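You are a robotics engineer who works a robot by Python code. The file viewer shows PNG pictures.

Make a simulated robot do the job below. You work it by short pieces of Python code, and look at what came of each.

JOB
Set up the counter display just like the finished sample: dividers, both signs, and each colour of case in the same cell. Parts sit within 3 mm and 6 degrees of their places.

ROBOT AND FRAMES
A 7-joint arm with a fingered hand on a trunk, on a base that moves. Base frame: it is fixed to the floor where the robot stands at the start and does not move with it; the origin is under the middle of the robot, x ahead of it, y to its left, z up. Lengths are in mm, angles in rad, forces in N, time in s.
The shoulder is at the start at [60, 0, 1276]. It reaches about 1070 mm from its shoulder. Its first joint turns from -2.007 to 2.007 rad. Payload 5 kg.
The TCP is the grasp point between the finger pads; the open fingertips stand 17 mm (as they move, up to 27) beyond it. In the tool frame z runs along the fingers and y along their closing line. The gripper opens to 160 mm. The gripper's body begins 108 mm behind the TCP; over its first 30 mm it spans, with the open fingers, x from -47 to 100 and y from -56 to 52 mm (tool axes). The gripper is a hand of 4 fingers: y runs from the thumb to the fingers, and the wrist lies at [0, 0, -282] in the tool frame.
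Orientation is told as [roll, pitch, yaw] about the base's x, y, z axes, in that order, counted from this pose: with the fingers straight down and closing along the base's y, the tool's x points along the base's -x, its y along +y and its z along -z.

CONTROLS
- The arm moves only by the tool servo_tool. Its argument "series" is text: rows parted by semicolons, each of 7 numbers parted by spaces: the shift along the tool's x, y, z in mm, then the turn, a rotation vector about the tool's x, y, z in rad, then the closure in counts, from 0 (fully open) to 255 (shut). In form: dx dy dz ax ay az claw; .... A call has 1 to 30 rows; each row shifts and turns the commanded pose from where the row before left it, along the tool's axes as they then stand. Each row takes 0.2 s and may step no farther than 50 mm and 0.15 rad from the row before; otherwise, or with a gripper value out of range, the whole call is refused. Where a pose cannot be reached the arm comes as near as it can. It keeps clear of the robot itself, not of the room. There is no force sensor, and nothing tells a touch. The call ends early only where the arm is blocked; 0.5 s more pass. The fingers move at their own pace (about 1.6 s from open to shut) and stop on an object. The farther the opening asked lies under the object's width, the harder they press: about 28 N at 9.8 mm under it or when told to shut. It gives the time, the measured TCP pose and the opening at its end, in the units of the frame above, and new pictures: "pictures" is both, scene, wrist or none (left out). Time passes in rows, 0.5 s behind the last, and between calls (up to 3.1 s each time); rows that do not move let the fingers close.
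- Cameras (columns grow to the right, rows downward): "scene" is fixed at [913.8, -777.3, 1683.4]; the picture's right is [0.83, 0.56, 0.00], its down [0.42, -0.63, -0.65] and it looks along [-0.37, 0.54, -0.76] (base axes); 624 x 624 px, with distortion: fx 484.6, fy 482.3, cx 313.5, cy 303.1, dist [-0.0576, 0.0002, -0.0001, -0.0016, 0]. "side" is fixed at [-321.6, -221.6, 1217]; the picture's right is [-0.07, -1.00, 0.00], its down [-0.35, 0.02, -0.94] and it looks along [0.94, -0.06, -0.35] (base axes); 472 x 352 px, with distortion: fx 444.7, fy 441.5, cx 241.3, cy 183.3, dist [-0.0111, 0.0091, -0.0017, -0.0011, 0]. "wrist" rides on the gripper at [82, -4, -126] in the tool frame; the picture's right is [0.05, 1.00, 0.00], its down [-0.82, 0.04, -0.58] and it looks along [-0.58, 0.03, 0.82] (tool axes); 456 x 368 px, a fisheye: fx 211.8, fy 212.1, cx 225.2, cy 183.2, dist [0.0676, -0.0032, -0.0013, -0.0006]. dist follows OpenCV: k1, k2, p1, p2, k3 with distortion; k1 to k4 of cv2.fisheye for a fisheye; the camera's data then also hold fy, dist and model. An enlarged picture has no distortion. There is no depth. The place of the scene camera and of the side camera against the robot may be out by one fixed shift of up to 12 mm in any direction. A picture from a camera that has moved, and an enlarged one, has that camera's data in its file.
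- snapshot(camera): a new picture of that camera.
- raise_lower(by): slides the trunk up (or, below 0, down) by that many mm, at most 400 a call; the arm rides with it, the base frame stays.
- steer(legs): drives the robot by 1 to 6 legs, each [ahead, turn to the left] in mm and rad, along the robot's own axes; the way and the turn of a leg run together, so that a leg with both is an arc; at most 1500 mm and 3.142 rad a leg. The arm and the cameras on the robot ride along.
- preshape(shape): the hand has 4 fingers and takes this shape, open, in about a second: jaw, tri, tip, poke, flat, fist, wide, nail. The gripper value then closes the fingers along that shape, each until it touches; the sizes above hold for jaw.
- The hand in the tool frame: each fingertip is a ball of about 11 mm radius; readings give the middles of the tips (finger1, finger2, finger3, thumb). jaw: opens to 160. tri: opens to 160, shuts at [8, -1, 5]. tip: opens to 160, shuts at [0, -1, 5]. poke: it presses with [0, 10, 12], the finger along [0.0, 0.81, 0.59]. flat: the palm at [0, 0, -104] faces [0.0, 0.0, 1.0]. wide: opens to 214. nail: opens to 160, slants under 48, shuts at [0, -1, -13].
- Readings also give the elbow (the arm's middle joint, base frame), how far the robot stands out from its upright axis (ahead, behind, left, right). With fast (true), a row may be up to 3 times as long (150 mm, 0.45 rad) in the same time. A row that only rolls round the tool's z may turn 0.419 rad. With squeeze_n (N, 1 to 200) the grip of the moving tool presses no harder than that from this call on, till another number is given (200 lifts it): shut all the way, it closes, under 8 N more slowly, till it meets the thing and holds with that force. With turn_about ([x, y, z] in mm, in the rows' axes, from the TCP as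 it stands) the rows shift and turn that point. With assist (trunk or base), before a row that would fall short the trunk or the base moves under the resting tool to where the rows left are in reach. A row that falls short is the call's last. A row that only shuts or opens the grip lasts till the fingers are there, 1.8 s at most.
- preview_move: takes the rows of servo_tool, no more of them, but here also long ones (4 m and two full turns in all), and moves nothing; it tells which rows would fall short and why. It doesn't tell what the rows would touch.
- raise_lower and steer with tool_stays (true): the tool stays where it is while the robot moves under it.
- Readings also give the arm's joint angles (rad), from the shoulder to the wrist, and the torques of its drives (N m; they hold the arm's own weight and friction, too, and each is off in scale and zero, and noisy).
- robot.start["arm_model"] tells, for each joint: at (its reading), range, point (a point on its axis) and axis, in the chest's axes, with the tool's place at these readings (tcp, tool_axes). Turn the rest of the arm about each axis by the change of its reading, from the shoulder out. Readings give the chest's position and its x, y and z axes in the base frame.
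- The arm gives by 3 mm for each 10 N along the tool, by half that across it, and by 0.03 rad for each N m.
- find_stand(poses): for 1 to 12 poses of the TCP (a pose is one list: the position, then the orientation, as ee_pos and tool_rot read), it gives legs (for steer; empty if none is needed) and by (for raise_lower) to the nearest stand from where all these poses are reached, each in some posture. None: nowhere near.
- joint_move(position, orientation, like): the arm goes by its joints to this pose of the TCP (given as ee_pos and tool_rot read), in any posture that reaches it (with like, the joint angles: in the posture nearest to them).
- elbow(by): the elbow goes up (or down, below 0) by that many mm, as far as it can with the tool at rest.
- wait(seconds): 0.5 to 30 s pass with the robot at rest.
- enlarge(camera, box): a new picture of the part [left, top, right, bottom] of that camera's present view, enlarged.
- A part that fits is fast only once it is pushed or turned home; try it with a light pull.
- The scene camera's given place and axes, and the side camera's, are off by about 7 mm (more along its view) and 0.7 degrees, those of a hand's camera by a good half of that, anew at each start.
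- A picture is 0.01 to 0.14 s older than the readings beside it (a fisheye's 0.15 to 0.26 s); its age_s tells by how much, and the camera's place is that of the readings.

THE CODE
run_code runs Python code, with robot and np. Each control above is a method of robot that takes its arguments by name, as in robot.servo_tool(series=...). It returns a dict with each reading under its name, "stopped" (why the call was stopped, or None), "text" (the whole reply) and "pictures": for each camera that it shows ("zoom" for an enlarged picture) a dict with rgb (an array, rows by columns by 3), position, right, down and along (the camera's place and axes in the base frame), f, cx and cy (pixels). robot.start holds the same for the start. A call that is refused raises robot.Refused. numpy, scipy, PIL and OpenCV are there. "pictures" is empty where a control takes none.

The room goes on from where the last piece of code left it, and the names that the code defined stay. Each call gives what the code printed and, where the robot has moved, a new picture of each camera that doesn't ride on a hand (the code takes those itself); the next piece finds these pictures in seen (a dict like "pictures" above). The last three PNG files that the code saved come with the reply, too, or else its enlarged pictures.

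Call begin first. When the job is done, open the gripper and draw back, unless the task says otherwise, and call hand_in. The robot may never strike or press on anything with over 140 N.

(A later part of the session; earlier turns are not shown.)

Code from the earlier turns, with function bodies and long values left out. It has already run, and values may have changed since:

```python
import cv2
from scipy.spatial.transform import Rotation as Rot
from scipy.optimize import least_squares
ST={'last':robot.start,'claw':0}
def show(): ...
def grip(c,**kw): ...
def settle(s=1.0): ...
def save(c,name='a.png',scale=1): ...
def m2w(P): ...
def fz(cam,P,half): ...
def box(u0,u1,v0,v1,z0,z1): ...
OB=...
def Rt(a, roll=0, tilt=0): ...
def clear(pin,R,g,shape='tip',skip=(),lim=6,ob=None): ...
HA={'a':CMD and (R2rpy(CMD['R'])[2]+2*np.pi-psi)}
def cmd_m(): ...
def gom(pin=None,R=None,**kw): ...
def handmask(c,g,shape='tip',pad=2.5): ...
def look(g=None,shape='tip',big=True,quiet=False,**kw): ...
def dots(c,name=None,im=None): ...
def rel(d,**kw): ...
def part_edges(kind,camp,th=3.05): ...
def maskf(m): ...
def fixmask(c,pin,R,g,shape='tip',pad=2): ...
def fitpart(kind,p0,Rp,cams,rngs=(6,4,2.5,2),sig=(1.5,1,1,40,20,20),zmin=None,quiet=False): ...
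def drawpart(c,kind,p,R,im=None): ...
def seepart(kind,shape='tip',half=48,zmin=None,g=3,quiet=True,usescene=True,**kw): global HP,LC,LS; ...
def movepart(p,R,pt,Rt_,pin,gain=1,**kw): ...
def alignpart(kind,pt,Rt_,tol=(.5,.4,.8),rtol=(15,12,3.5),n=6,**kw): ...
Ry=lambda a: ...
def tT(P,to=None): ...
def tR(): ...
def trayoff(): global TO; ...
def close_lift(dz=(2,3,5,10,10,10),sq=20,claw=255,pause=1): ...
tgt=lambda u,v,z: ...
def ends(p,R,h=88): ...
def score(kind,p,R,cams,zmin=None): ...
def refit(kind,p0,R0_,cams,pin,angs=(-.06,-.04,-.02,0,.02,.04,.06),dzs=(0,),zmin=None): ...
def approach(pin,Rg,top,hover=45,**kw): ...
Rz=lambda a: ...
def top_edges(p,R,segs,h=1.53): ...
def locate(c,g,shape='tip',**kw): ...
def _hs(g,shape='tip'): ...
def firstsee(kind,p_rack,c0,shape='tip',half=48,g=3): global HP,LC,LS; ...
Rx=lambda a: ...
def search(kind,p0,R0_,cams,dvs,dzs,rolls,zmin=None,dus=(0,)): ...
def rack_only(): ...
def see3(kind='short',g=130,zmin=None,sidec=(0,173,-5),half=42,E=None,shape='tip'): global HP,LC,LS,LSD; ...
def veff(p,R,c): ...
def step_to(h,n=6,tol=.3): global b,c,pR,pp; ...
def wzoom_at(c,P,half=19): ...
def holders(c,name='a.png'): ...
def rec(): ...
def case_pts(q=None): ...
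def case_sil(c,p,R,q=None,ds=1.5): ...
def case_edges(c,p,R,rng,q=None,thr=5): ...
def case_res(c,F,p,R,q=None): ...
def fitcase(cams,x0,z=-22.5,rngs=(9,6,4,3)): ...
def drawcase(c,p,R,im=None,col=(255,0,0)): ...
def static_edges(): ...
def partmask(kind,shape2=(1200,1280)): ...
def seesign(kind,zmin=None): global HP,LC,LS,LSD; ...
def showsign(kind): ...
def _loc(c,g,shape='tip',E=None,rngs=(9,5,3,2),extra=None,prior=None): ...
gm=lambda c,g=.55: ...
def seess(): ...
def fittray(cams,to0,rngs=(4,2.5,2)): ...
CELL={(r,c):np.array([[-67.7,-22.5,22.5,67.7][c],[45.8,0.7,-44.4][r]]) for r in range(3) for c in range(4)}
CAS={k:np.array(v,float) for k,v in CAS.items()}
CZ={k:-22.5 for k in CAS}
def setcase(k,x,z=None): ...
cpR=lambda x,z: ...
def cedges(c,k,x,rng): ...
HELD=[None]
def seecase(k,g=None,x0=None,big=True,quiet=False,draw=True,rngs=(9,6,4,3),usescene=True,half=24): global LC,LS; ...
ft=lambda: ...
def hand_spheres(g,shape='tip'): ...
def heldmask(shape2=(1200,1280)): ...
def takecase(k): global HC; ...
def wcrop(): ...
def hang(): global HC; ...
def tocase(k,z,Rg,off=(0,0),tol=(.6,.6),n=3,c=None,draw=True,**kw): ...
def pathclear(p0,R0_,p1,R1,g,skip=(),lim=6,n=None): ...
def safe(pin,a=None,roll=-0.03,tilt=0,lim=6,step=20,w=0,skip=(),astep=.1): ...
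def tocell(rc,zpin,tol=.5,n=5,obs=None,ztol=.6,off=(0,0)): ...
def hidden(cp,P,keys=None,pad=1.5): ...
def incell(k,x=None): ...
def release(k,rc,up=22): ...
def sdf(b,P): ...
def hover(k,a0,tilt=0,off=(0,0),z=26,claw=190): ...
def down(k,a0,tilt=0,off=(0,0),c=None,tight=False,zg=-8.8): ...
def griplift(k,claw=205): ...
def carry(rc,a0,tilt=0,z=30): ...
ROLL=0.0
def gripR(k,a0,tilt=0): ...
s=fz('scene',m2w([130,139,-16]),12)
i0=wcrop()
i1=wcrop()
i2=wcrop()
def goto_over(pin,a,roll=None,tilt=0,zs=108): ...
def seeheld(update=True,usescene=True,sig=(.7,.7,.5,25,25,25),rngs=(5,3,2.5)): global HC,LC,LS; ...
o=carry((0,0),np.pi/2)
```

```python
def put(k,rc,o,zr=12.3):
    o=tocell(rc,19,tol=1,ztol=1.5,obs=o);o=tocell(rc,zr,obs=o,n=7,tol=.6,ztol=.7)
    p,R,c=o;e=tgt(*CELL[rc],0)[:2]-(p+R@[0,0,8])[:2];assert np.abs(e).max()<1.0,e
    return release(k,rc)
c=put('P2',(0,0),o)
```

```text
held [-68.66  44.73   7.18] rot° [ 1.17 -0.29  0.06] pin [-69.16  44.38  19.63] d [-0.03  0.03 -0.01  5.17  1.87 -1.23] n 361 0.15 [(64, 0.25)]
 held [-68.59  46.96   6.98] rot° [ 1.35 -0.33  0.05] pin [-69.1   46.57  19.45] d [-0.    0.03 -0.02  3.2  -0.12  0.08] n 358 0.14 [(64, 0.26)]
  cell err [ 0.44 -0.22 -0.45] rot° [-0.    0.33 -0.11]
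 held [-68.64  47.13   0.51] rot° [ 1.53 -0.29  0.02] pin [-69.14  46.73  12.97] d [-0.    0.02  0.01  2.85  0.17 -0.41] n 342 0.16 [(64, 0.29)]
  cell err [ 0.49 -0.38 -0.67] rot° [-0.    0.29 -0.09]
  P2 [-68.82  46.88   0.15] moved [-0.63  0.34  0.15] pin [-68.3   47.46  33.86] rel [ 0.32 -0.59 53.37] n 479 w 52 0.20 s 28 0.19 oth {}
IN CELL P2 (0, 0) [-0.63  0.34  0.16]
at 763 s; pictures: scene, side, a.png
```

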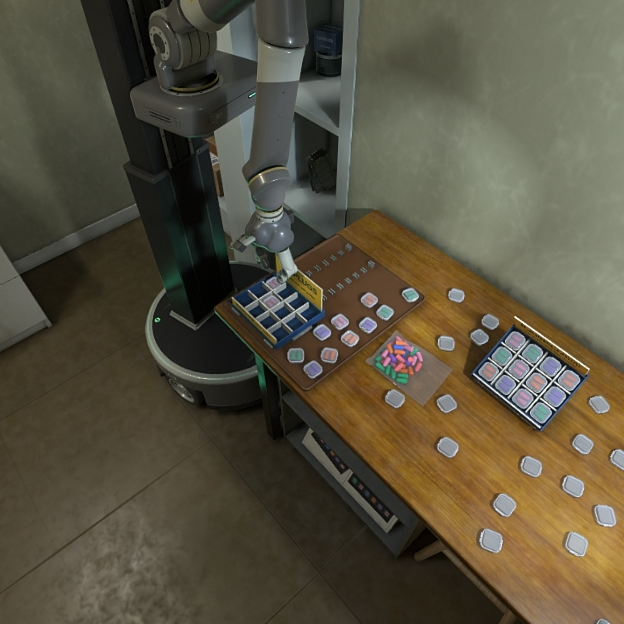

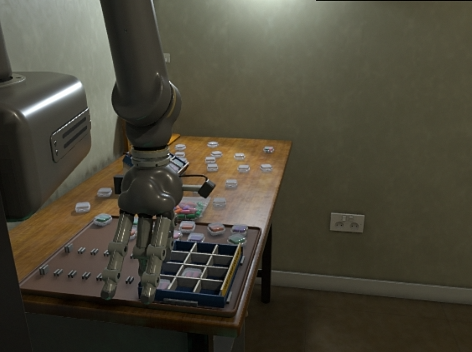

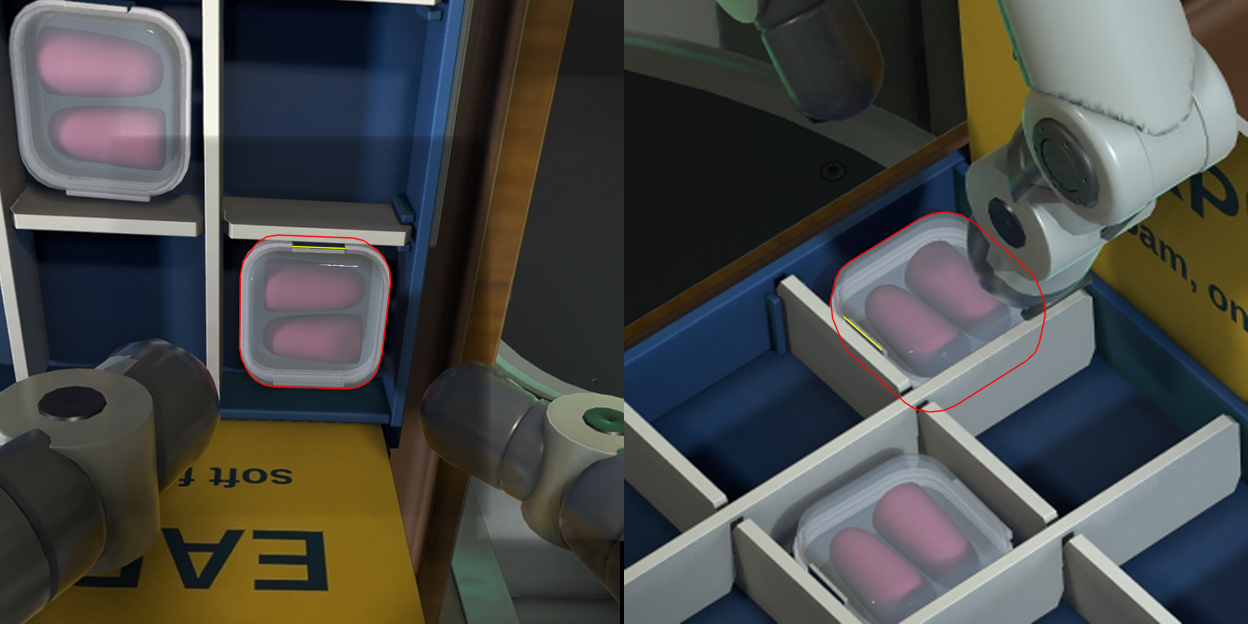

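```python
def down(k,a0,tilt=0,off=(0,0),c=None,tight=False,zg=-10.0):
    Rg=gripR(k,a0,tilt);HA['a']=a0+np.radians(CAS[k][2]);x=CAS[k];pin=np.array([x[0]+off[0],x[1]+off[1],zg])
    print(' clearance',clear(pin,Rg,ST['last']['opening'],skip=('mat','table'),lim=3),'crept',clear(pin,Rg,34,'tip2',skip=('mat','table',k),lim=1))
    c=tocase(k,7,Rg,off,tol=(1.3,2),n=3,c=c)
    if tight: c=tocase(k,-2,Rg,off,tol=(.8,1.5),n=3,c=c)
    c=tocase(k,zg+1.5,Rg,off,tol=(.7,.8),n=5,c=c)
    for i in range(4):
        dz=zg-c['pin'][2]
        if dz>-.35: break
        z0=c['pin'][2];rel([0,0,max(dz*.8,-1.2)-.1],w=.6);x,c=seecase(k,quiet=True);print('  z',c['pin'][2],'cmd',cmd_m()[0][2])
    print('  at',c['pin'],'case',x);return c
def griplift(k,claw=204):
    grip(claw,squeeze_n=2);settle(.8);ft();c=takecase(k);rel([0,0,7],step=2,w=.5);h=hang();settle(1.5);h2=hang()
    assert h2<15 and abs(h2-h)<.5,'grip'
def takecase(k,g=34):
    global HC
    HELD[0]=k;x,c=seecase(k,g=g);p,R=cpR(x,CZ[k]);HC=(c['R'].T@(p-c['pin']),c['R'].T@R);OB.pop(k);return c
def hand_spheres(g,shape='tip'):
    S,nm=_hs(g,'tip' if shape.startswith('tip') else shape)
    if shape=='tip2' or (shape=='tip' and HELD[0]):
        k=np.char.startswith(nm,'spare');Q=S[k].copy();a=0.11;y=Q[:,1]-38;z=Q[:,2]+108;Q[:,1]=38+y*np.cos(a)-z*np.sin(a);Q[:,2]=-108+y*np.sin(a)+z*np.cos(a)
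        S=np.vstack([S,Q]);nm=np.r_[nm,['crept']*len(Q)]
    return S,nm
c=hover('G1',np.pi/2);c=down('G1',np.pi/2,c=c)
```

```text
G1 [136.64 -53.32 141.1 ] moved [ 0.03  0.12 -0.33] pin [135.38 -55.09  23.89] rel [ 2.19 -0.34 46.39] n 143 w 87 0.22 s 4 0.98 oth {'P3': 1.5, 'V1': 1.0, 'O2': 1.1}
 clearance {'wr': (2.8, 'thumb'), 'stopR': (2.3, 'thumb')} crept {}
  G1 [136.66 -53.35 141.08] it 2 pin [136.21 -53.79   8.5 ] err [ 0.44  0.44 -1.5 ] rot [ 1.5   4.38 -1.63] w 86 0.27 s 7 1.13
  G1 [136.64 -53.38 141.07] it 2 pin [136.59 -53.77  -9.21] err [0.05 0.39 0.71] rot [ 2.12  3.91 -1.84] w 86 0.25 s 2 1.00
  z -10.209690455297503 cmd -8.910359436953284
  at [136.61 -53.76 -10.21] case [136.64 -53.38 141.1 ]
at 780 s; pictures: scene, side, a.png
```

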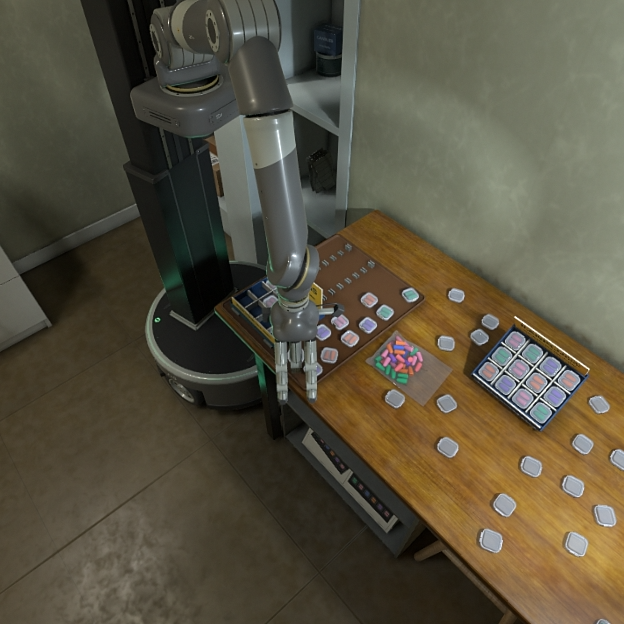

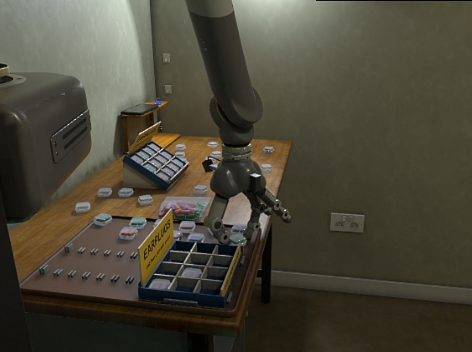

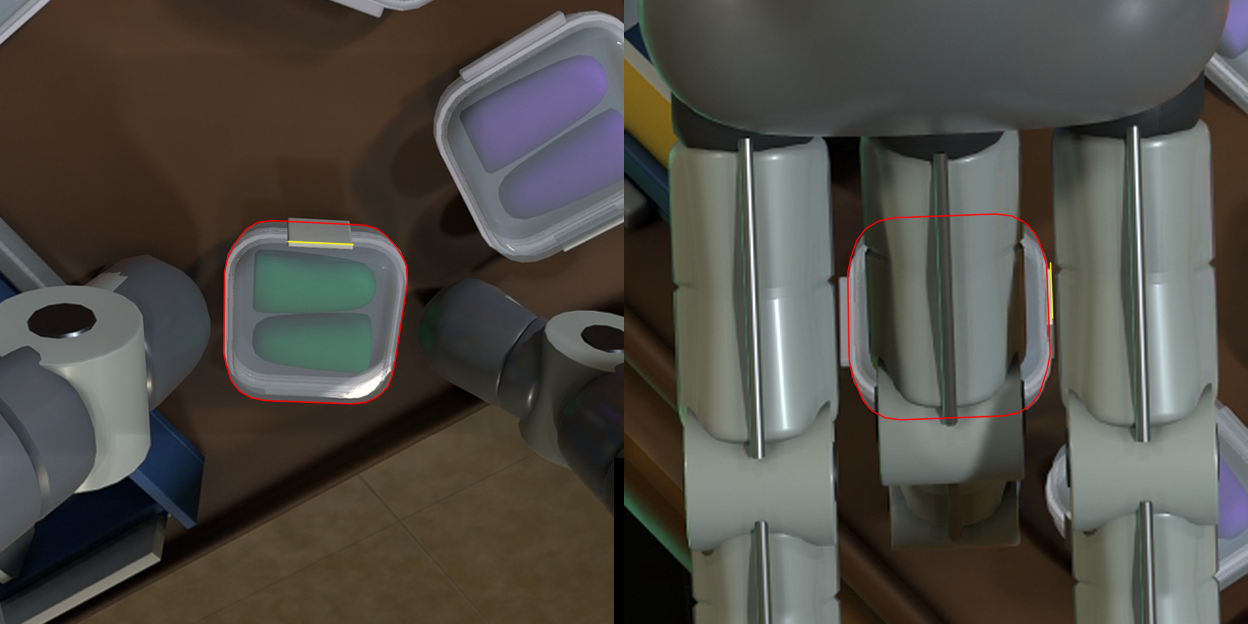

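```python
griplift('G1');o=carry((1,0),np.pi/2);c=put('G1',(1,0),o)
```

```text
204 t 782.5 open 32.7 [[30.0, 115.9, -7.9], [-0.3, 25.5, 6.6], [-30.1, 115.8, -6.4], [-0.8, -28.6, 4.5]]
  G1 [136.85 -53.58 141.24] moved [ 0.21 -0.2   0.17] pin [136.69 -53.8  -10.23] rel [ 0.25 -0.05 12.28] n 72 w 57 0.34 s 1 0.22 oth {}
t 784.1 hang [ 0.22 -0.22 12.31] rot° [  0.55  -0.33 141.5 ] 55 0.30 open 32.7 spare 114.6
t 785.6 hang [ 0.19 -0.23 12.32] rot° [  0.92  -0.39 141.47] 55 0.33 open 32.7 spare 114.6
tray offset [-0.52  0.72  0.05]
 held [-69.35   0.72  15.72] rot° [ 1.18 -0.5  -0.3 ] pin [-69.59   0.87  28.08] d [ 0.04  0.06 -0.04  6.1  -5.08 -2.25] n 362 0.31 [(59, 0.3), (34, 0.69)]
 held [-68.49   0.24   7.2 ] rot° [ 1.56 -0.45 -0.7 ] pin [-68.76   0.39  19.53] d [-0.01  0.02  0.03  8.25  4.72 -6.71] n 373 0.24 [(58, 0.29)]
 held [-68.07   0.76   7.05] rot° [ 1.85 -0.34 -0.26] pin [-68.32   0.88  19.38] d [-0.    0.03  0.    5.74  0.56 -1.16] n 373 0.24 [(57, 0.27)]
  cell err [-0.1   0.92 -0.38] rot° [-0.    0.35  0.26]
 held [-67.54   1.78   1.07] rot° [ 1.93 -0.45  0.01] pin [-67.79   1.84  13.42] d [-0.02  0.05 -0.02  1.17 -1.72  4.5 ] n 370 0.27 [(58, 0.34)]
 held [-67.53   1.81   1.  ] rot° [ 1.95 -0.57  0.05] pin [-67.79   1.87  13.38] d [ 0.01  0.01 -0.04  0.24 -2.1   0.83] n 370 0.27 [(59, 0.33)]
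 held [-68.08   1.18  -0.74] rot° [ 2.09 -0.35  0.06] pin [-68.3    1.22  11.6 ] d [-0.03  0.02  0.05  2.66  3.47  0.1 ] n 360 0.27 [(57, 0.3)]
 held [-68.09   1.23  -0.74] rot° [ 2.18 -0.25  0.05] pin [-68.29   1.26  11.59] d [-0.01  0.01  0.    1.68  1.81 -0.05] n 358 0.25 [(57, 0.32)]
 held [-68.82   1.93   0.05] rot° [ 2.15 -0.34  0.04] pin [-69.04   1.94  12.52] d [ 0.01  0.02 -0.14 -0.68 -1.14 -0.3 ] n 366 0.27 [(59, 0.33)]
 held [-68.79   1.92  -0.06] rot° [ 2.14 -0.42  0.07] pin [-69.02   1.92  12.48] d [ 0.01  0.02 -0.06 -0.42 -1.55  0.39] n 361 0.27 [(59, 0.32)]
 held [-68.01   1.39  -1.34] rot° [2.35 0.01 0.11] pin [-68.15   1.36  11.1 ] d [-0.01 -0.01  0.1   1.51  1.55 -0.43] n 308 0.24 [(57, 0.32)]
  cell err [-0.21  0.35  1.2 ] rot° [-0.    0.   -0.12]
  G1 [-68.48   1.35   0.3 ] moved [-0.27 -0.07  0.3 ] pin [-67.57   2.11  34.21] rel [ 0.52  0.73 53.72] n 469 w 55 0.30 s 28 0.51 oth {}
IN CELL G1 (1, 0) [-0.27 -0.07  0.29]
at 810 s; pictures: scene, side, a.png
```

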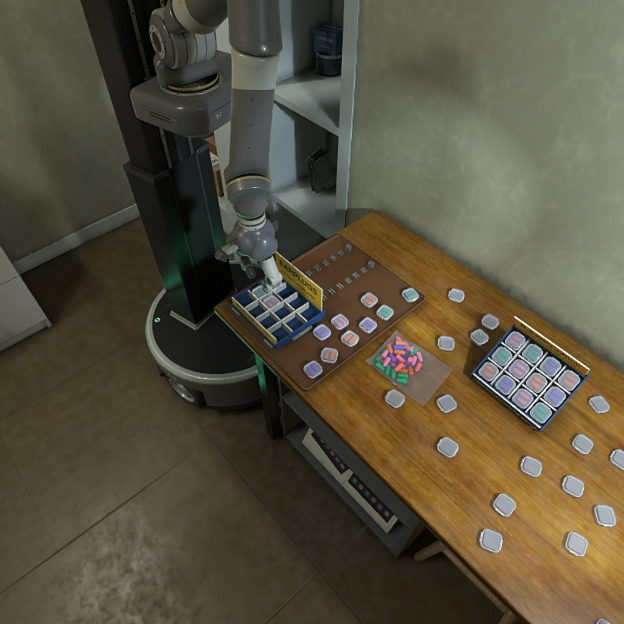

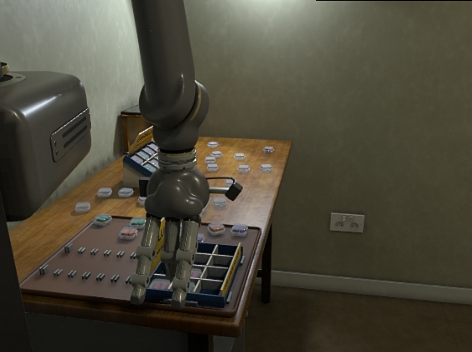

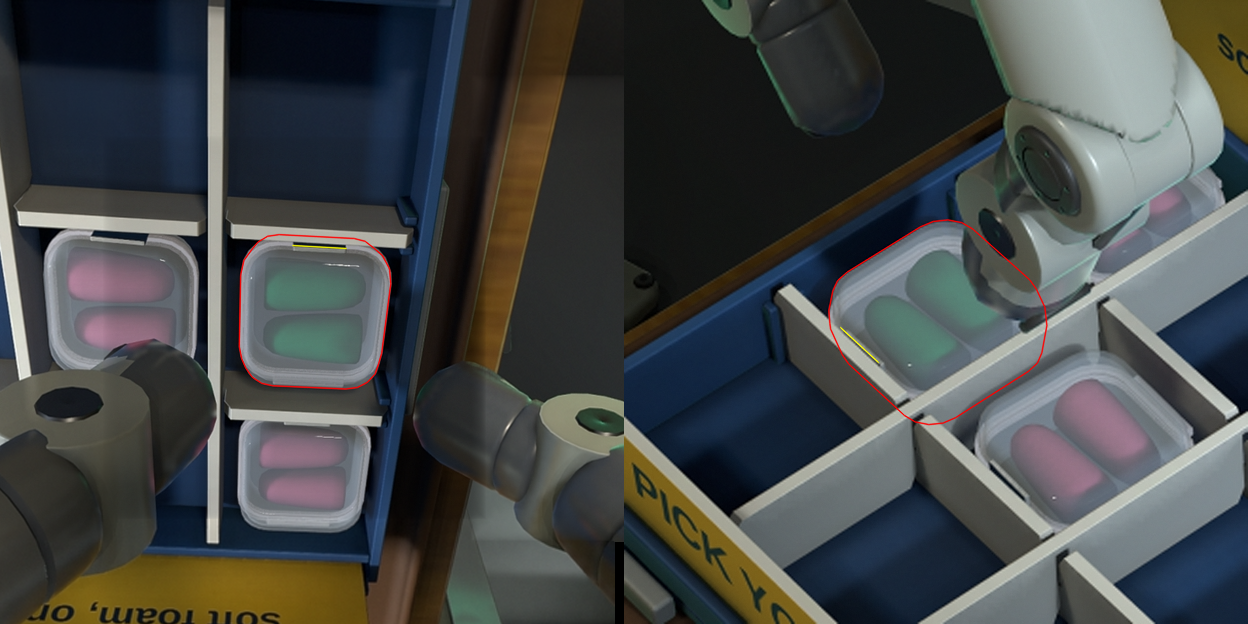

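```python
def put(k,rc,o,zr=12.5):
    o=tocell(rc,19,tol=1.2,ztol=1.5,obs=o);o=tocell(rc,zr,obs=o,n=6,tol=.75,ztol=1.0)
    p,R,c=o;e=tgt(*CELL[rc],0)[:2]-(p+R@[0,0,8])[:2];assert np.abs(e).max()<1.1,e
    return release(k,rc)
OB['rimF']=box(-110,220,-100,-93,-25,-16);OB['rimB']=box(-110,220,305,311,-25,-16)
def width(phi):
    p=np.radians(phi);w=2*(9*(abs(np.cos(p))+abs(np.sin(p)))+8.65);return max(w,37.6*abs(np.sin(p))**8)
def options(k,gone=(),phis=(0,45,90,135,180,225,270,315),tilt=0):
    x=CAS[k];out=[]
    for phi in phis:
        a=np.pi/2+np.radians(x[2]+phi);R=Rt(a,0,tilt);best=None
        for o_ in(-1.5,0,1.5):
            pin=np.r_[x[:2]+R[:2,1]*o_,-10];o=clear(pin,R,width(phi)+4.5,skip=('mat','table',k,*gone),lim=9);o2=clear(pin,R,width(phi)-1,'tip2',skip=('mat','table',k,*gone),lim=9)
            m=min([(v[0],j,v[1]) for j,v in list(o.items())+list(o2.items())] or [(9,'','')])
            if best is None or m[0]>best[0]: best=(*m,o_)
        out.append('%d:%s'%(phi,best))
    print(k,x[2].round(),'\n   '+'\n   '.join(out))
for k in['O1','P3','V1','G2','O2','O3','V3']: options(k,phis=(0,90,180,270) if k!='G2' else (0,45,90,135,180,225,270,315))
options('G3',gone=('O1',));options('V2',gone=('O1','G3'))
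```

```text
O1 2.0 
   0:(-6.9, 'G3', 'thumb', 1.5)
   90:(-5.6, 'O2', 'crept', -1.5)
   180:(-17.4, 'bag', 'crept', -1.5)
   270:(2.6, 'rimB', 'crept', -1.5)
P3 -4.0 
   0:(-10.9, 'wri', 'crept', -1.5)
   90:(-7.9, 'V1', 'finger', -1.5)
   180:(-19.8, 'bag', 'crept', -1.5)
   270:(-7.7, 'V1', 'thumb', 1.5)
V1 -90.0 
   0:(-8.4, 'P3', 'finger', -1.5)
   90:(-11.2, 'wr', 'finger', 0)
   180:(-8.2, 'P3', 'thumb', 1.5)
   270:(-13.5, 'bag', 'crept', -1.5)
G2 75.0 
   0:(-6.8, 'O1', 'crept', -1.5)
   45:(-5.5, 'bag', 'spare+30', -1.5)
   90:(-5.1, 'rimR', 'finger', -1.5)
   135:(-6.4, 'e0', 'crept', -1.5)
   180:(-6.4, 'e0', 'crept', -1.5)
   225:(-5.3, 'rimB', 'finger', 1.5)
   270:(-4.8, 'rimR', 'thumb', -1.5)
   315:(-4.8, 'rimR', 'thumb', -1.5)
O2 96.0 
   0:(-2.6, 'V2', 'thumb', 1.5)
   90:(-21.4, 'bag', 'crept', -1.5)
   180:(-6.8, 'G3', 'crept', -1.5)
   270:(-6.1, 'L1', 'crept', -1.5)
O3 126.0 
   0:(0.1, 'V3', 'finger', -1.5)
   90:(-21.4, 'bag', 'crept', -1.5)
   180:(-4.3, 'wr', 'crept', -1.5)
   270:(-4.1, 'rimR', 'thumb', 1.5)
V3 -4.0 
   0:(-12.5, 'ss', 'spare+30', -1.5)
   90:(-8.1, 'O3', 'thumb', 1.5)
   180:(-5.1, 'rimR', 'finger', -1.5)
   270:(-8.0, 'O3', 'finger', -1.5)
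G3 8.0 
   0:(-4.6, 'rimR', 'thumb', 1.5)
   45:(-6.8, 'P3', 'crept', -1.5)
   90:(-6.8, 'O2', 'crept', -1.5)
   135:(-21.4, 'bag', 'crept', -1.5)
   180:(-21.2, 'bag', 'crept', 1.5)
   225:(2.6, 'rimR', 'finger', -1.5)
   270:(-3.9, 'V2', 'thumb', 1.5)
   315:(-3.5, 'rimR', 'thumb', 1.5)
V2 5.0 
   0:(-4.7, 'rimR', 'thumb', 1.5)
   45:(-10.9, 'wr', 'crept', 1.5)
   90:(-3.9, 'O2', 'finger', -1.5)
   135:(-21.4, 'bag', 'crept', -1.5)
   180:(-21.4, 'bag', 'crept', -1.5)
   225:(-4.9, 'bag', 'crept', 1.5)
   270:(-2.1, 'O2', 'thumb', 1.5)
   315:(-2.8, 'rimR', 'thumb', 1.5)
at 810 s; pictures: none, as the robot has not moved
```

```python
def hand_spheres(g,shape='tip'):
    S,nm=_hs(g,'tip' if shape.startswith('tip') else shape)
    if shape=='tip2' or (shape=='tip' and HELD[0]):
        k=np.char.startswith(nm,'spare');Q=S[k].copy();a=0.08;y=Q[:,1]-38;z=Q[:,2]+108;Q[:,1]=38+y*np.cos(a)-z*np.sin(a);Q[:,2]=-108+y*np.sin(a)+z*np.cos(a)
        S=np.vstack([S,Q]);nm=np.r_[nm,['crept']*len(Q)]
    return S,nm
c=hover('O1',2*np.pi,claw=185);show();c=down('O1',2*np.pi,c=c)
```

```text
O1 [130.24 193.01   1.89] moved [ 0.02  0.06 -0.05] pin [128.37 193.78  25.53] rel [-1.78 -0.86 48.03] n 107 w 83 0.17 s 55 0.78 oth {}
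t 825.2 pos [600.1, -34.0, 811.1] rot [0.0, -0.001, -0.215] open 43.8 q [0.307, 1.059, 0.304, 1.719, -0.768, 0.532, -1.066]
 clearance {'O1': (2.7, 'finger')} crept {}
  O1 [130.28 193.03   1.86] it 1 pin [130.34 192.51   5.08] err [-0.05  0.53  1.92] rot [-0.59  1.07  0.17] w 82 0.14 s 57 0.54
  O1 [130.27 193.06   1.86] it 1 pin [130.41 193.5   -8.9 ] err [-0.14 -0.45  0.4 ] rot [-0.34  1.52  0.06] w 81 0.14 s 61 0.63
  z -9.147946405360129 cmd -7.095466593588866
  z -9.99429296460596 cmd -7.877466593154167
  at [130.97 192.71  -9.99] case [130.27 193.06   1.9 ]
at 831 s; pictures: scene, side, a.png
```

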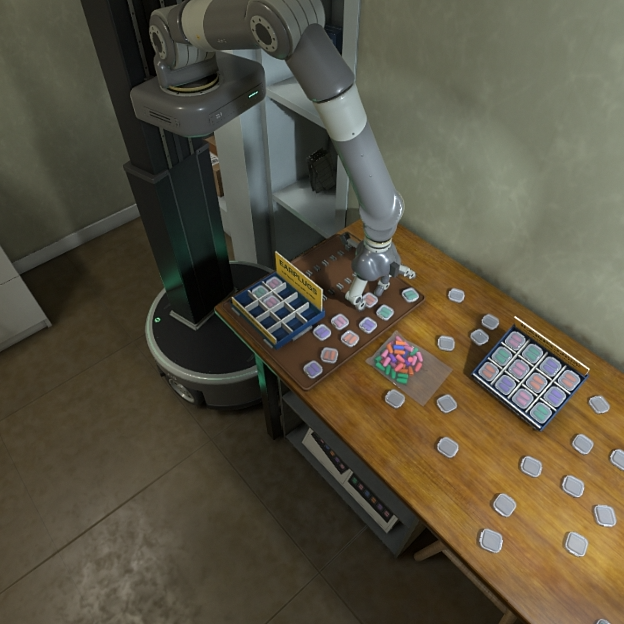

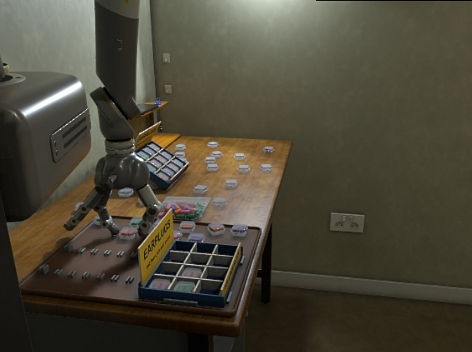

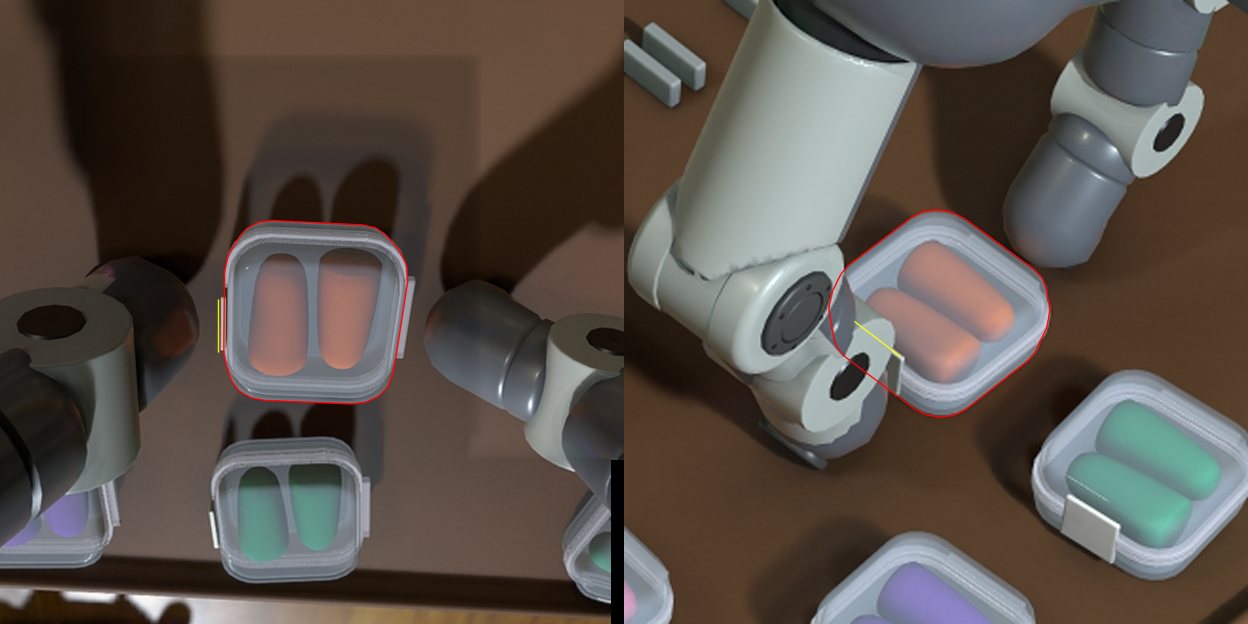

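```python
def restage(k,uv,dyaw=0,claw=203,g=35,opn=185,lift=5):
    grip(claw,squeeze_n=2);settle(.8);ft();c=takecase(k,g);z0=cmd_m()[0][2];zp=c['pin'][2];x0=CAS[k].copy();ctr=c['pin']+c['R']@HC[0]
    rel([0,0,lift],step=2,w=.5);h=hang();assert h<14.5,'grip'
    p0,_=cmd_m();d=np.array(uv)-ctr[:2];safe(p0+np.r_[d,0],HA['a']+np.radians(dyaw),ROLL,lim=1.5,skip=('mat','table'),step=8,astep=.07,w=.6)
    p,R,c=seeheld(usescene=False);rel([0,0,-(p[2]+22.5)+.3],step=1.5,w=.6);grip(opn);settle(.5);HELD[0]=None
    setcase(k,[p[0],p[1],np.degrees(Rot.from_matrix(R).as_euler('xyz')[2])]);rel([0,0,8],step=3,w=0);rel([0,0,28],step=8,w=.6)
    x,c=seecase(k);setcase(k,x);return c
c=restage('O1',(105,200))
```

```text
203 t 832.5 open 36.4 [[29.4, 119.4, -9.8], [0.6, 28.1, 6.4], [-29.8, 119.9, -9.7], [0.3, -30.1, 3.5]]
  O1 [130.51 191.8    2.36] moved [ 0.24 -1.26  0.5 ] pin [131.03 192.47 -10.2 ] rel [ 0.57 -0.66 12.3 ] n 105 w 78 0.21 s 51 0.59 oth {'O2': 1.1}
t 833.8 hang [ 0.62 -0.81 12.28] rot° [-0.85  0.2   2.19] 75 0.12 open 36.4 spare 119.8
 held [103.66 199.71 -17.38] rot° [-1.31  0.65  1.99] pin [104.31 200.55  -5.23] d [-0.06 -0.03  0.13 -9.33  7.79 -2.75] n 95 0.15 [(79, 0.09)]
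  O1 [103.44 199.48   1.83] moved [-0.22 -0.23 -0.16] pin [105.21 200.84  24.97] rel [ 1.86 -1.32 47.47] n 104 w 83 0.26 s 50 0.72 oth {}
at 841 s; pictures: scene, side, a.png
```

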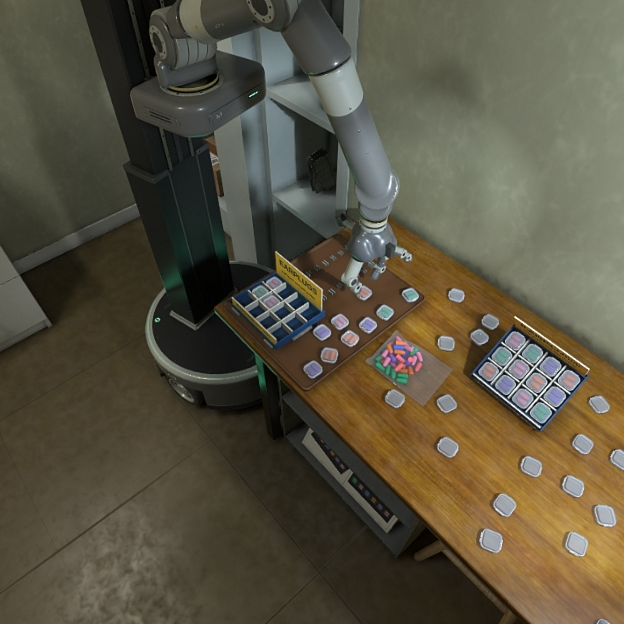

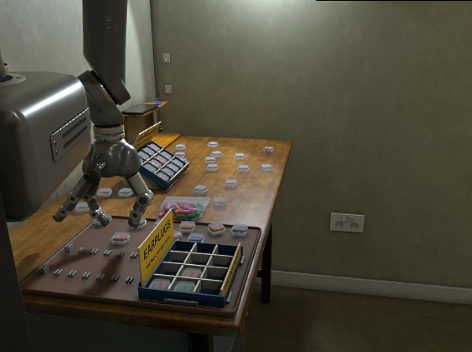

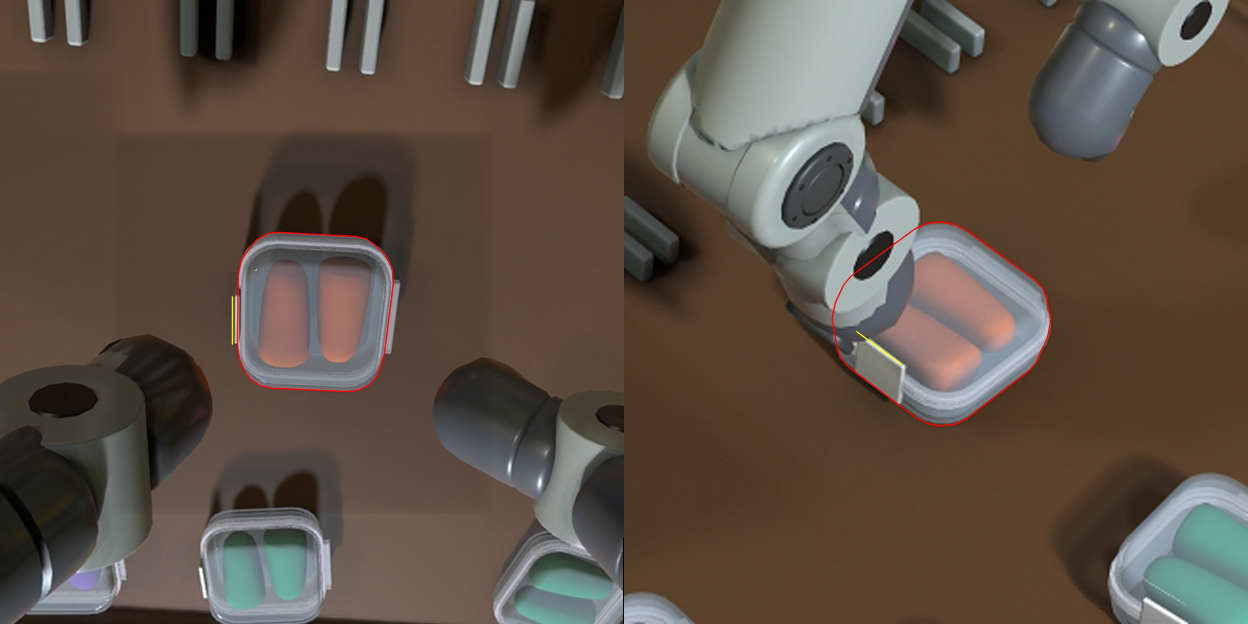

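```python
c=hover('O1',np.pi/2);show();c=down('O1',np.pi/2,c=c);griplift('O1');o=carry((1,2),np.pi/2)
print(clear(np.r_[tgt(*CELL[1,2],0)[:2],12],o[2]['R'],34,lim=12))
```

```text
O1 [103.51 199.3    2.  ] moved [ 0.08 -0.19  0.17] pin [100.3  197.6   23.51] rel [-1.64 -3.05 46.02] n 125 w 87 0.19 s 69 0.55 oth {}
t 857.4 pos [572.8, -22.1, 810.2] rot [-0.004, 0.004, 1.35] open 42.0 q [-0.415, 1.114, -0.555, 1.813, 0.923, 0.646, 2.327]
 clearance {} crept {}
  O1 [103.53 199.31   1.95] it 2 pin [104.67 199.53   7.36] err [-1.14 -0.23 -0.36] rot [ 0.34  3.87 -1.09] w 86 0.21 s 61 0.54
  O1 [103.57 199.35   1.89] it 4 pin [103.59 199.14  -8.39] err [-0.02  0.21 -0.11] rot [-0.44  2.   -1.07] w 86 0.14 s 50 0.42
  z -9.509887053343958 cmd -7.794794604646881
  z -10.264047081622037 cmd -8.286798510666015
  at [102.99 198.65 -10.26] case [103.56 199.36   1.88]
204 t 869.1 open 32.5 [[30.1, 115.4, -8.1], [0.2, 25.9, 5.1], [-29.5, 119.4, -10.3], [-0.5, -29.3, 4.0]]
  O1 [103.51 199.39   1.9 ] moved [-0.06  0.03  0.01] pin [102.92 198.66  -9.88] rel [-0.7  -0.61 12.62] n 61 w 57 0.24 s 36 0.46 oth {'P3': 1.1}
t 870.9 hang [-0.66 -0.58 13.1 ] rot° [ 1.15 -0.22  2.08] 56 0.28 open 31.4 spare 123.2
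t 872.4 hang [-0.66 -0.61 13.06] rot° [ 1.56 -0.36  2.01] 56 0.27 open 31.4 spare 123.2
tray offset [-0.45  0.79 -1.02]
 held [23.    1.59 15.58] rot° [ 1.44 -0.78 -0.72] pin [22.38  0.89 28.72] d [-0.    0.06 -0.08 -0.11 -3.37 -3.2 ] n 366 0.32 [(61, 0.47), (28, 1.38)]
{'wl': (10.7, 'crept'), 'L1': (11.8, 'crept'), 'L2': (11.1, 'crept'), 'S0': (0.8, 'finger'), 'S45': (1.2, 'thumb'), 'P1': (2.5, 'fingernail')}
at 879 s; pictures: scene, side, a.png
```

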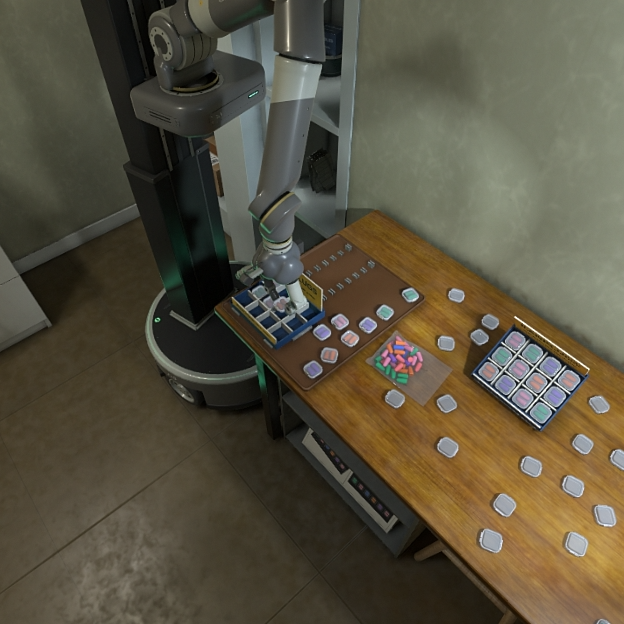

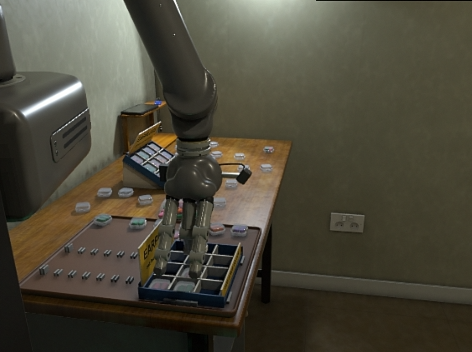

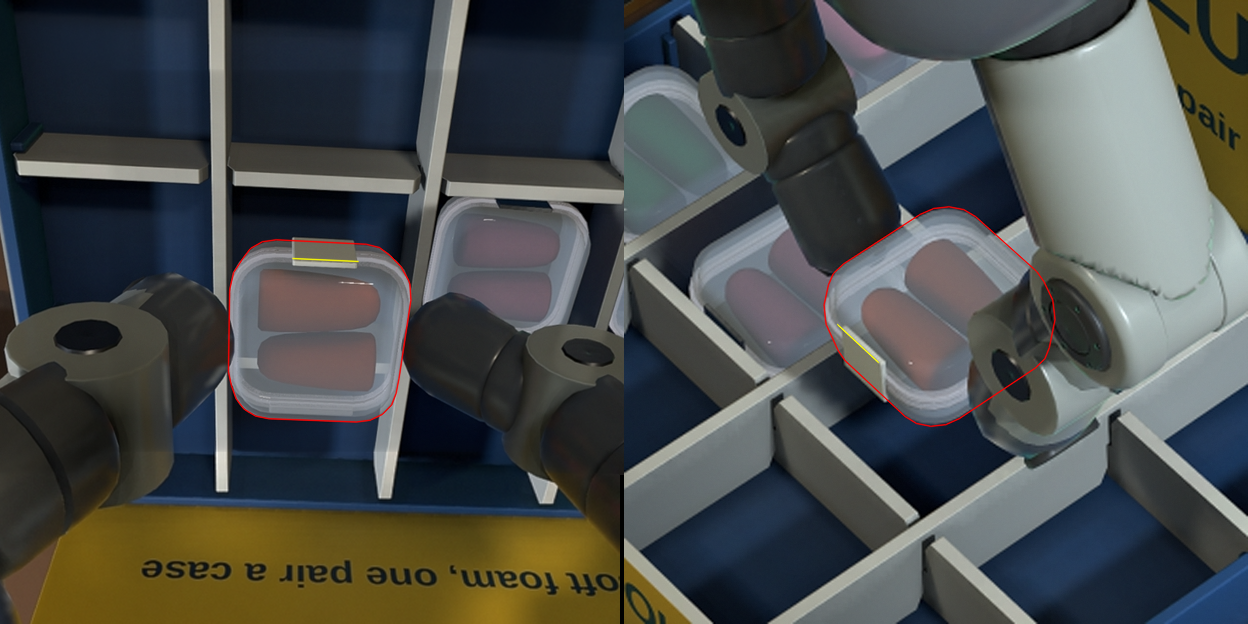

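```python
c=put('O1',(1,2),o);import shutil;shutil.copy('a.png','b.png')
c=hover('G3',np.pi/2,tilt=0)
for tl in(0.2,-0.2):
    R=Rt(np.pi/2,0,tl);print(tl,'tool z',R[:,2],[clear(np.r_[tgt(*CELL[0,1],0)[:2],z_],R,34,'tip2',lim=12) for z_ in(12.5,)])
R=Rt(np.pi/2+np.radians(CAS['G3'][2]),0,0)
for z_ in(-2,-3,-4): print(z_,clear(np.r_[CAS['G3'][:2],z_],R,40,lim=4))
```

```text
held [22.45  1.89  5.58] rot° [ 2.22 -0.33 -0.42] pin [21.93  1.14 18.63] d [ 0.02 -0.03  0.09  8.14 -0.24 -4.04] n 358 0.27 [(59, 0.27)]
  cell err [-0.36 -0.11  0.37] rot° [0.   0.35 0.34]
 held [21.78  1.15 -0.17] rot° [ 2.43 -0.24 -0.18] pin [21.3   0.34 12.93] d [-0.05  0.06 -0.05  3.63  1.15  4.3 ] n 362 0.30 [(60, 0.32)]
  cell err [ 0.3   0.66 -0.43] rot° [0.   0.25 0.1 ]
  O1 [21.42  0.75  0.  ] moved [-0.63 -0.72  0.  ] pin [20.12 -0.21 35.08] rel [-1.11 -2.03 54.55] n 450 w 51 0.20 s 27 0.29 oth {}
IN CELL O1 (1, 2) [-0.63 -0.73  0.06]
  G3 [184.29 192.94   7.99] moved [-0.    0.02  0.27] pin [182.98 193.22  25.47] rel [ 0.3  -1.03 47.98] n 47 w 87 0.17 s 73 0.45 oth {'O2': 1.3}
0.2 tool z [-0.   -0.2  -0.98] [{'S0': (1.7, 'thumb'), 'S-45': (1.3, 'finger'), 'bs': (-3.9, 'thumb'), 'P2': (3.3, 'fingernail')}]
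-0.2 tool z [ 0.    0.2  -0.98] [{'S0': (1.7, 'thumb'), 'S-45': (1.3, 'finger'), 'bs': (4.2, 'crept'), 'P2': (3.3, 'fingernail')}]
-2 {'rimR': (0.6, 'thumbnail')}
-3 {'rimR': (-0.4, 'thumbnail'), 'G3': (3.9, 'finger')}
-4 {'rimR': (-1.4, 'thumbnail'), 'G3': (3.7, 'finger'), 'bag': (3.6, 'thumb')}
at 893 s; pictures: scene, side, b.png, a.png
```

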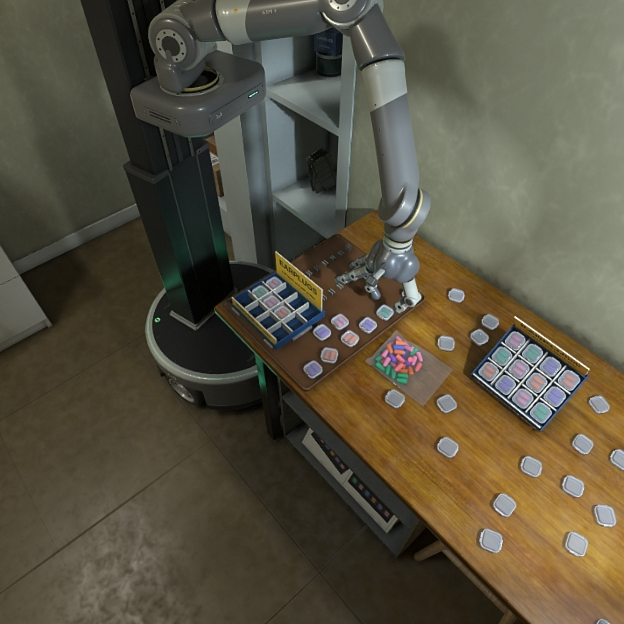

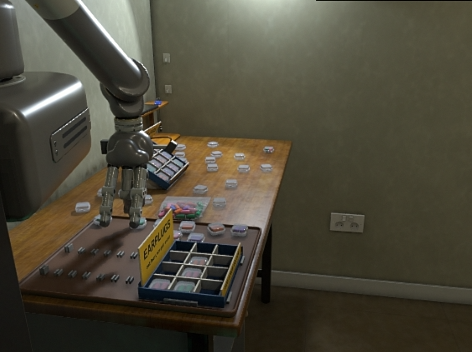

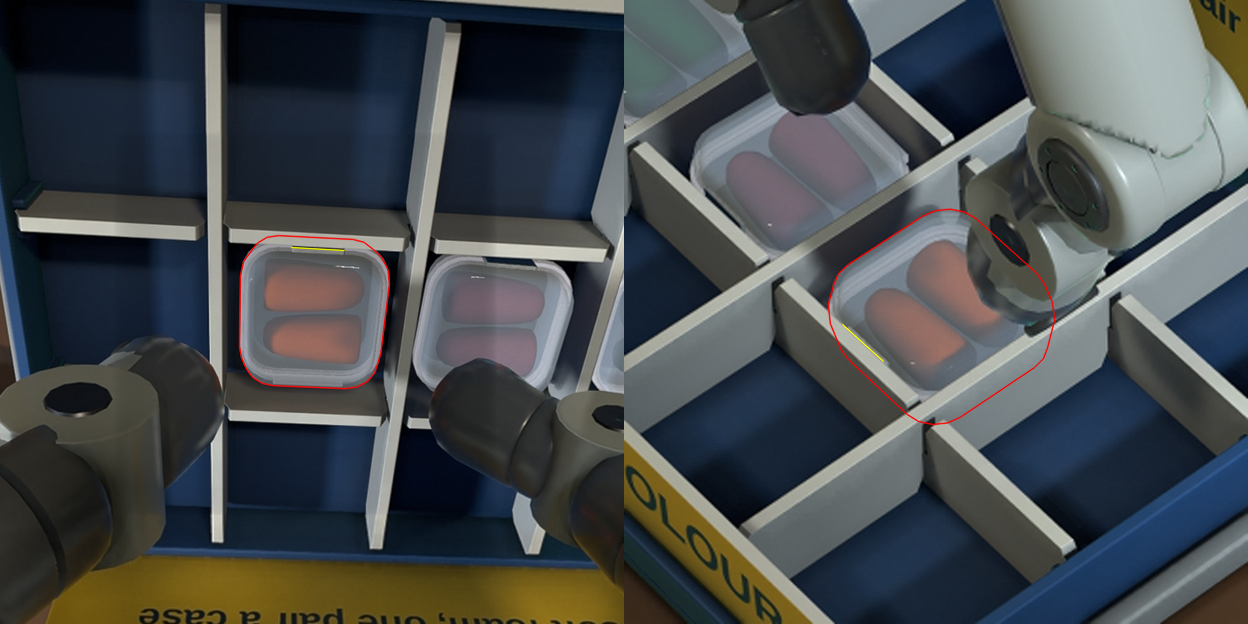

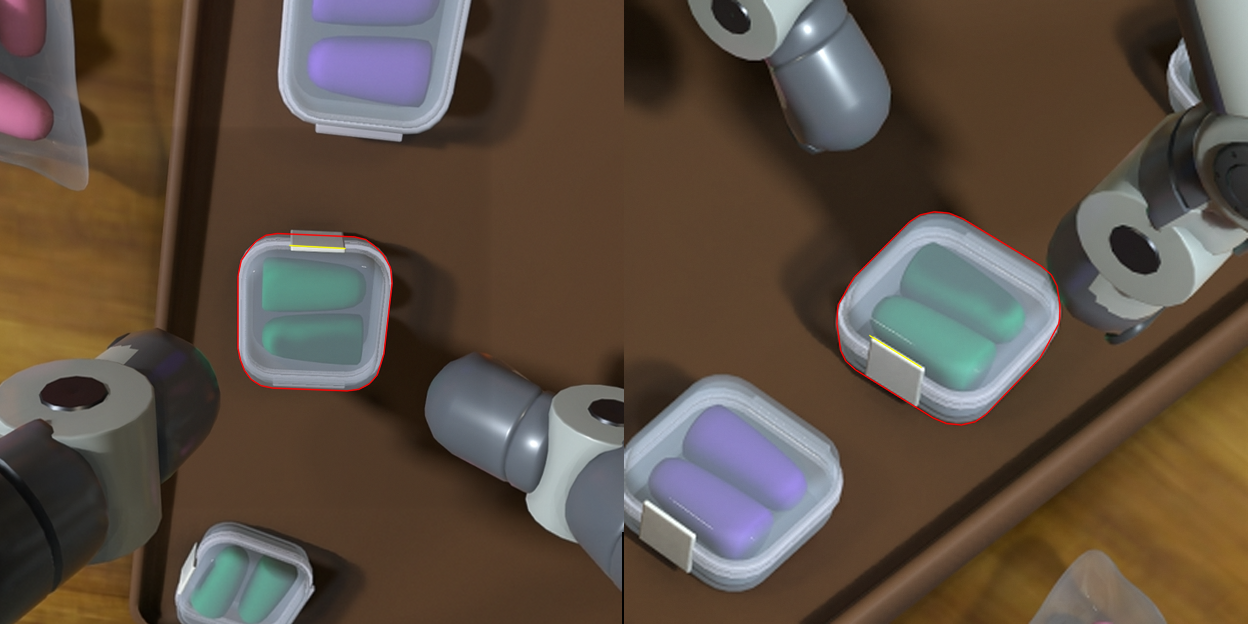

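```python
def nudge(k,a0,d,z=-3.0,c=None,lead=5.0):
    # open pinch round the case at lid height, then slide the hand by d (mat axes) so that one fingertip pushes it
    Rg=gripR(k,a0);HA['a']=a0+np.radians(CAS[k][2]);d=np.array(d,float);L=np.linalg.norm(d);x0=CAS[k].copy()
    c=tocase(k,7,Rg,tol=(1.3,2),n=3,c=c);c=tocase(k,z,Rg,tol=(1.2,.5),n=5,c=c)
    rel(np.r_[d/L*(L+lead),0],step=1.5,w=.5);rel(np.r_[-d/L*lead,0],step=2,w=.6)
    best=None
    for f in(1,.6,0):
        x,c=seecase(k,x0=x0+np.r_[d*f,0],rngs=(14,9,6,4,3));q=c['qual']
        if q[0]>50 and q[1]<.5: break
    else: raise AssertionError('case not found')
    setcase(k,x);return c
yv=np.radians(CAS['G3'][2]);c=nudge('G3',np.pi/2,-12*np.array([np.cos(yv),np.sin(yv)]),c=c)
```

```text
G3 [184.24 192.94   8.  ] it 1 pin [183.17 192.26   7.72] err [ 1.07  0.68 -0.72] rot [1.26 1.27 0.65] w 84 0.22 s 62 0.54
  G3 [184.25 192.95   8.01] it 2 pin [184.1  192.32  -3.45] err [0.14 0.64 0.45] rot [1.2  1.19 0.47] w 86 0.19 s 67 0.50
  G3 [172.57 190.5    7.02] moved [ 0.16 -0.77 -0.98] pin [171.71 189.26  -3.32] rel [-1.15 -1.   19.18] n 37 w 86 0.18 s 64 0.61 oth {'O2': 1.7}
at 902 s; pictures: scene, side, a.png
```

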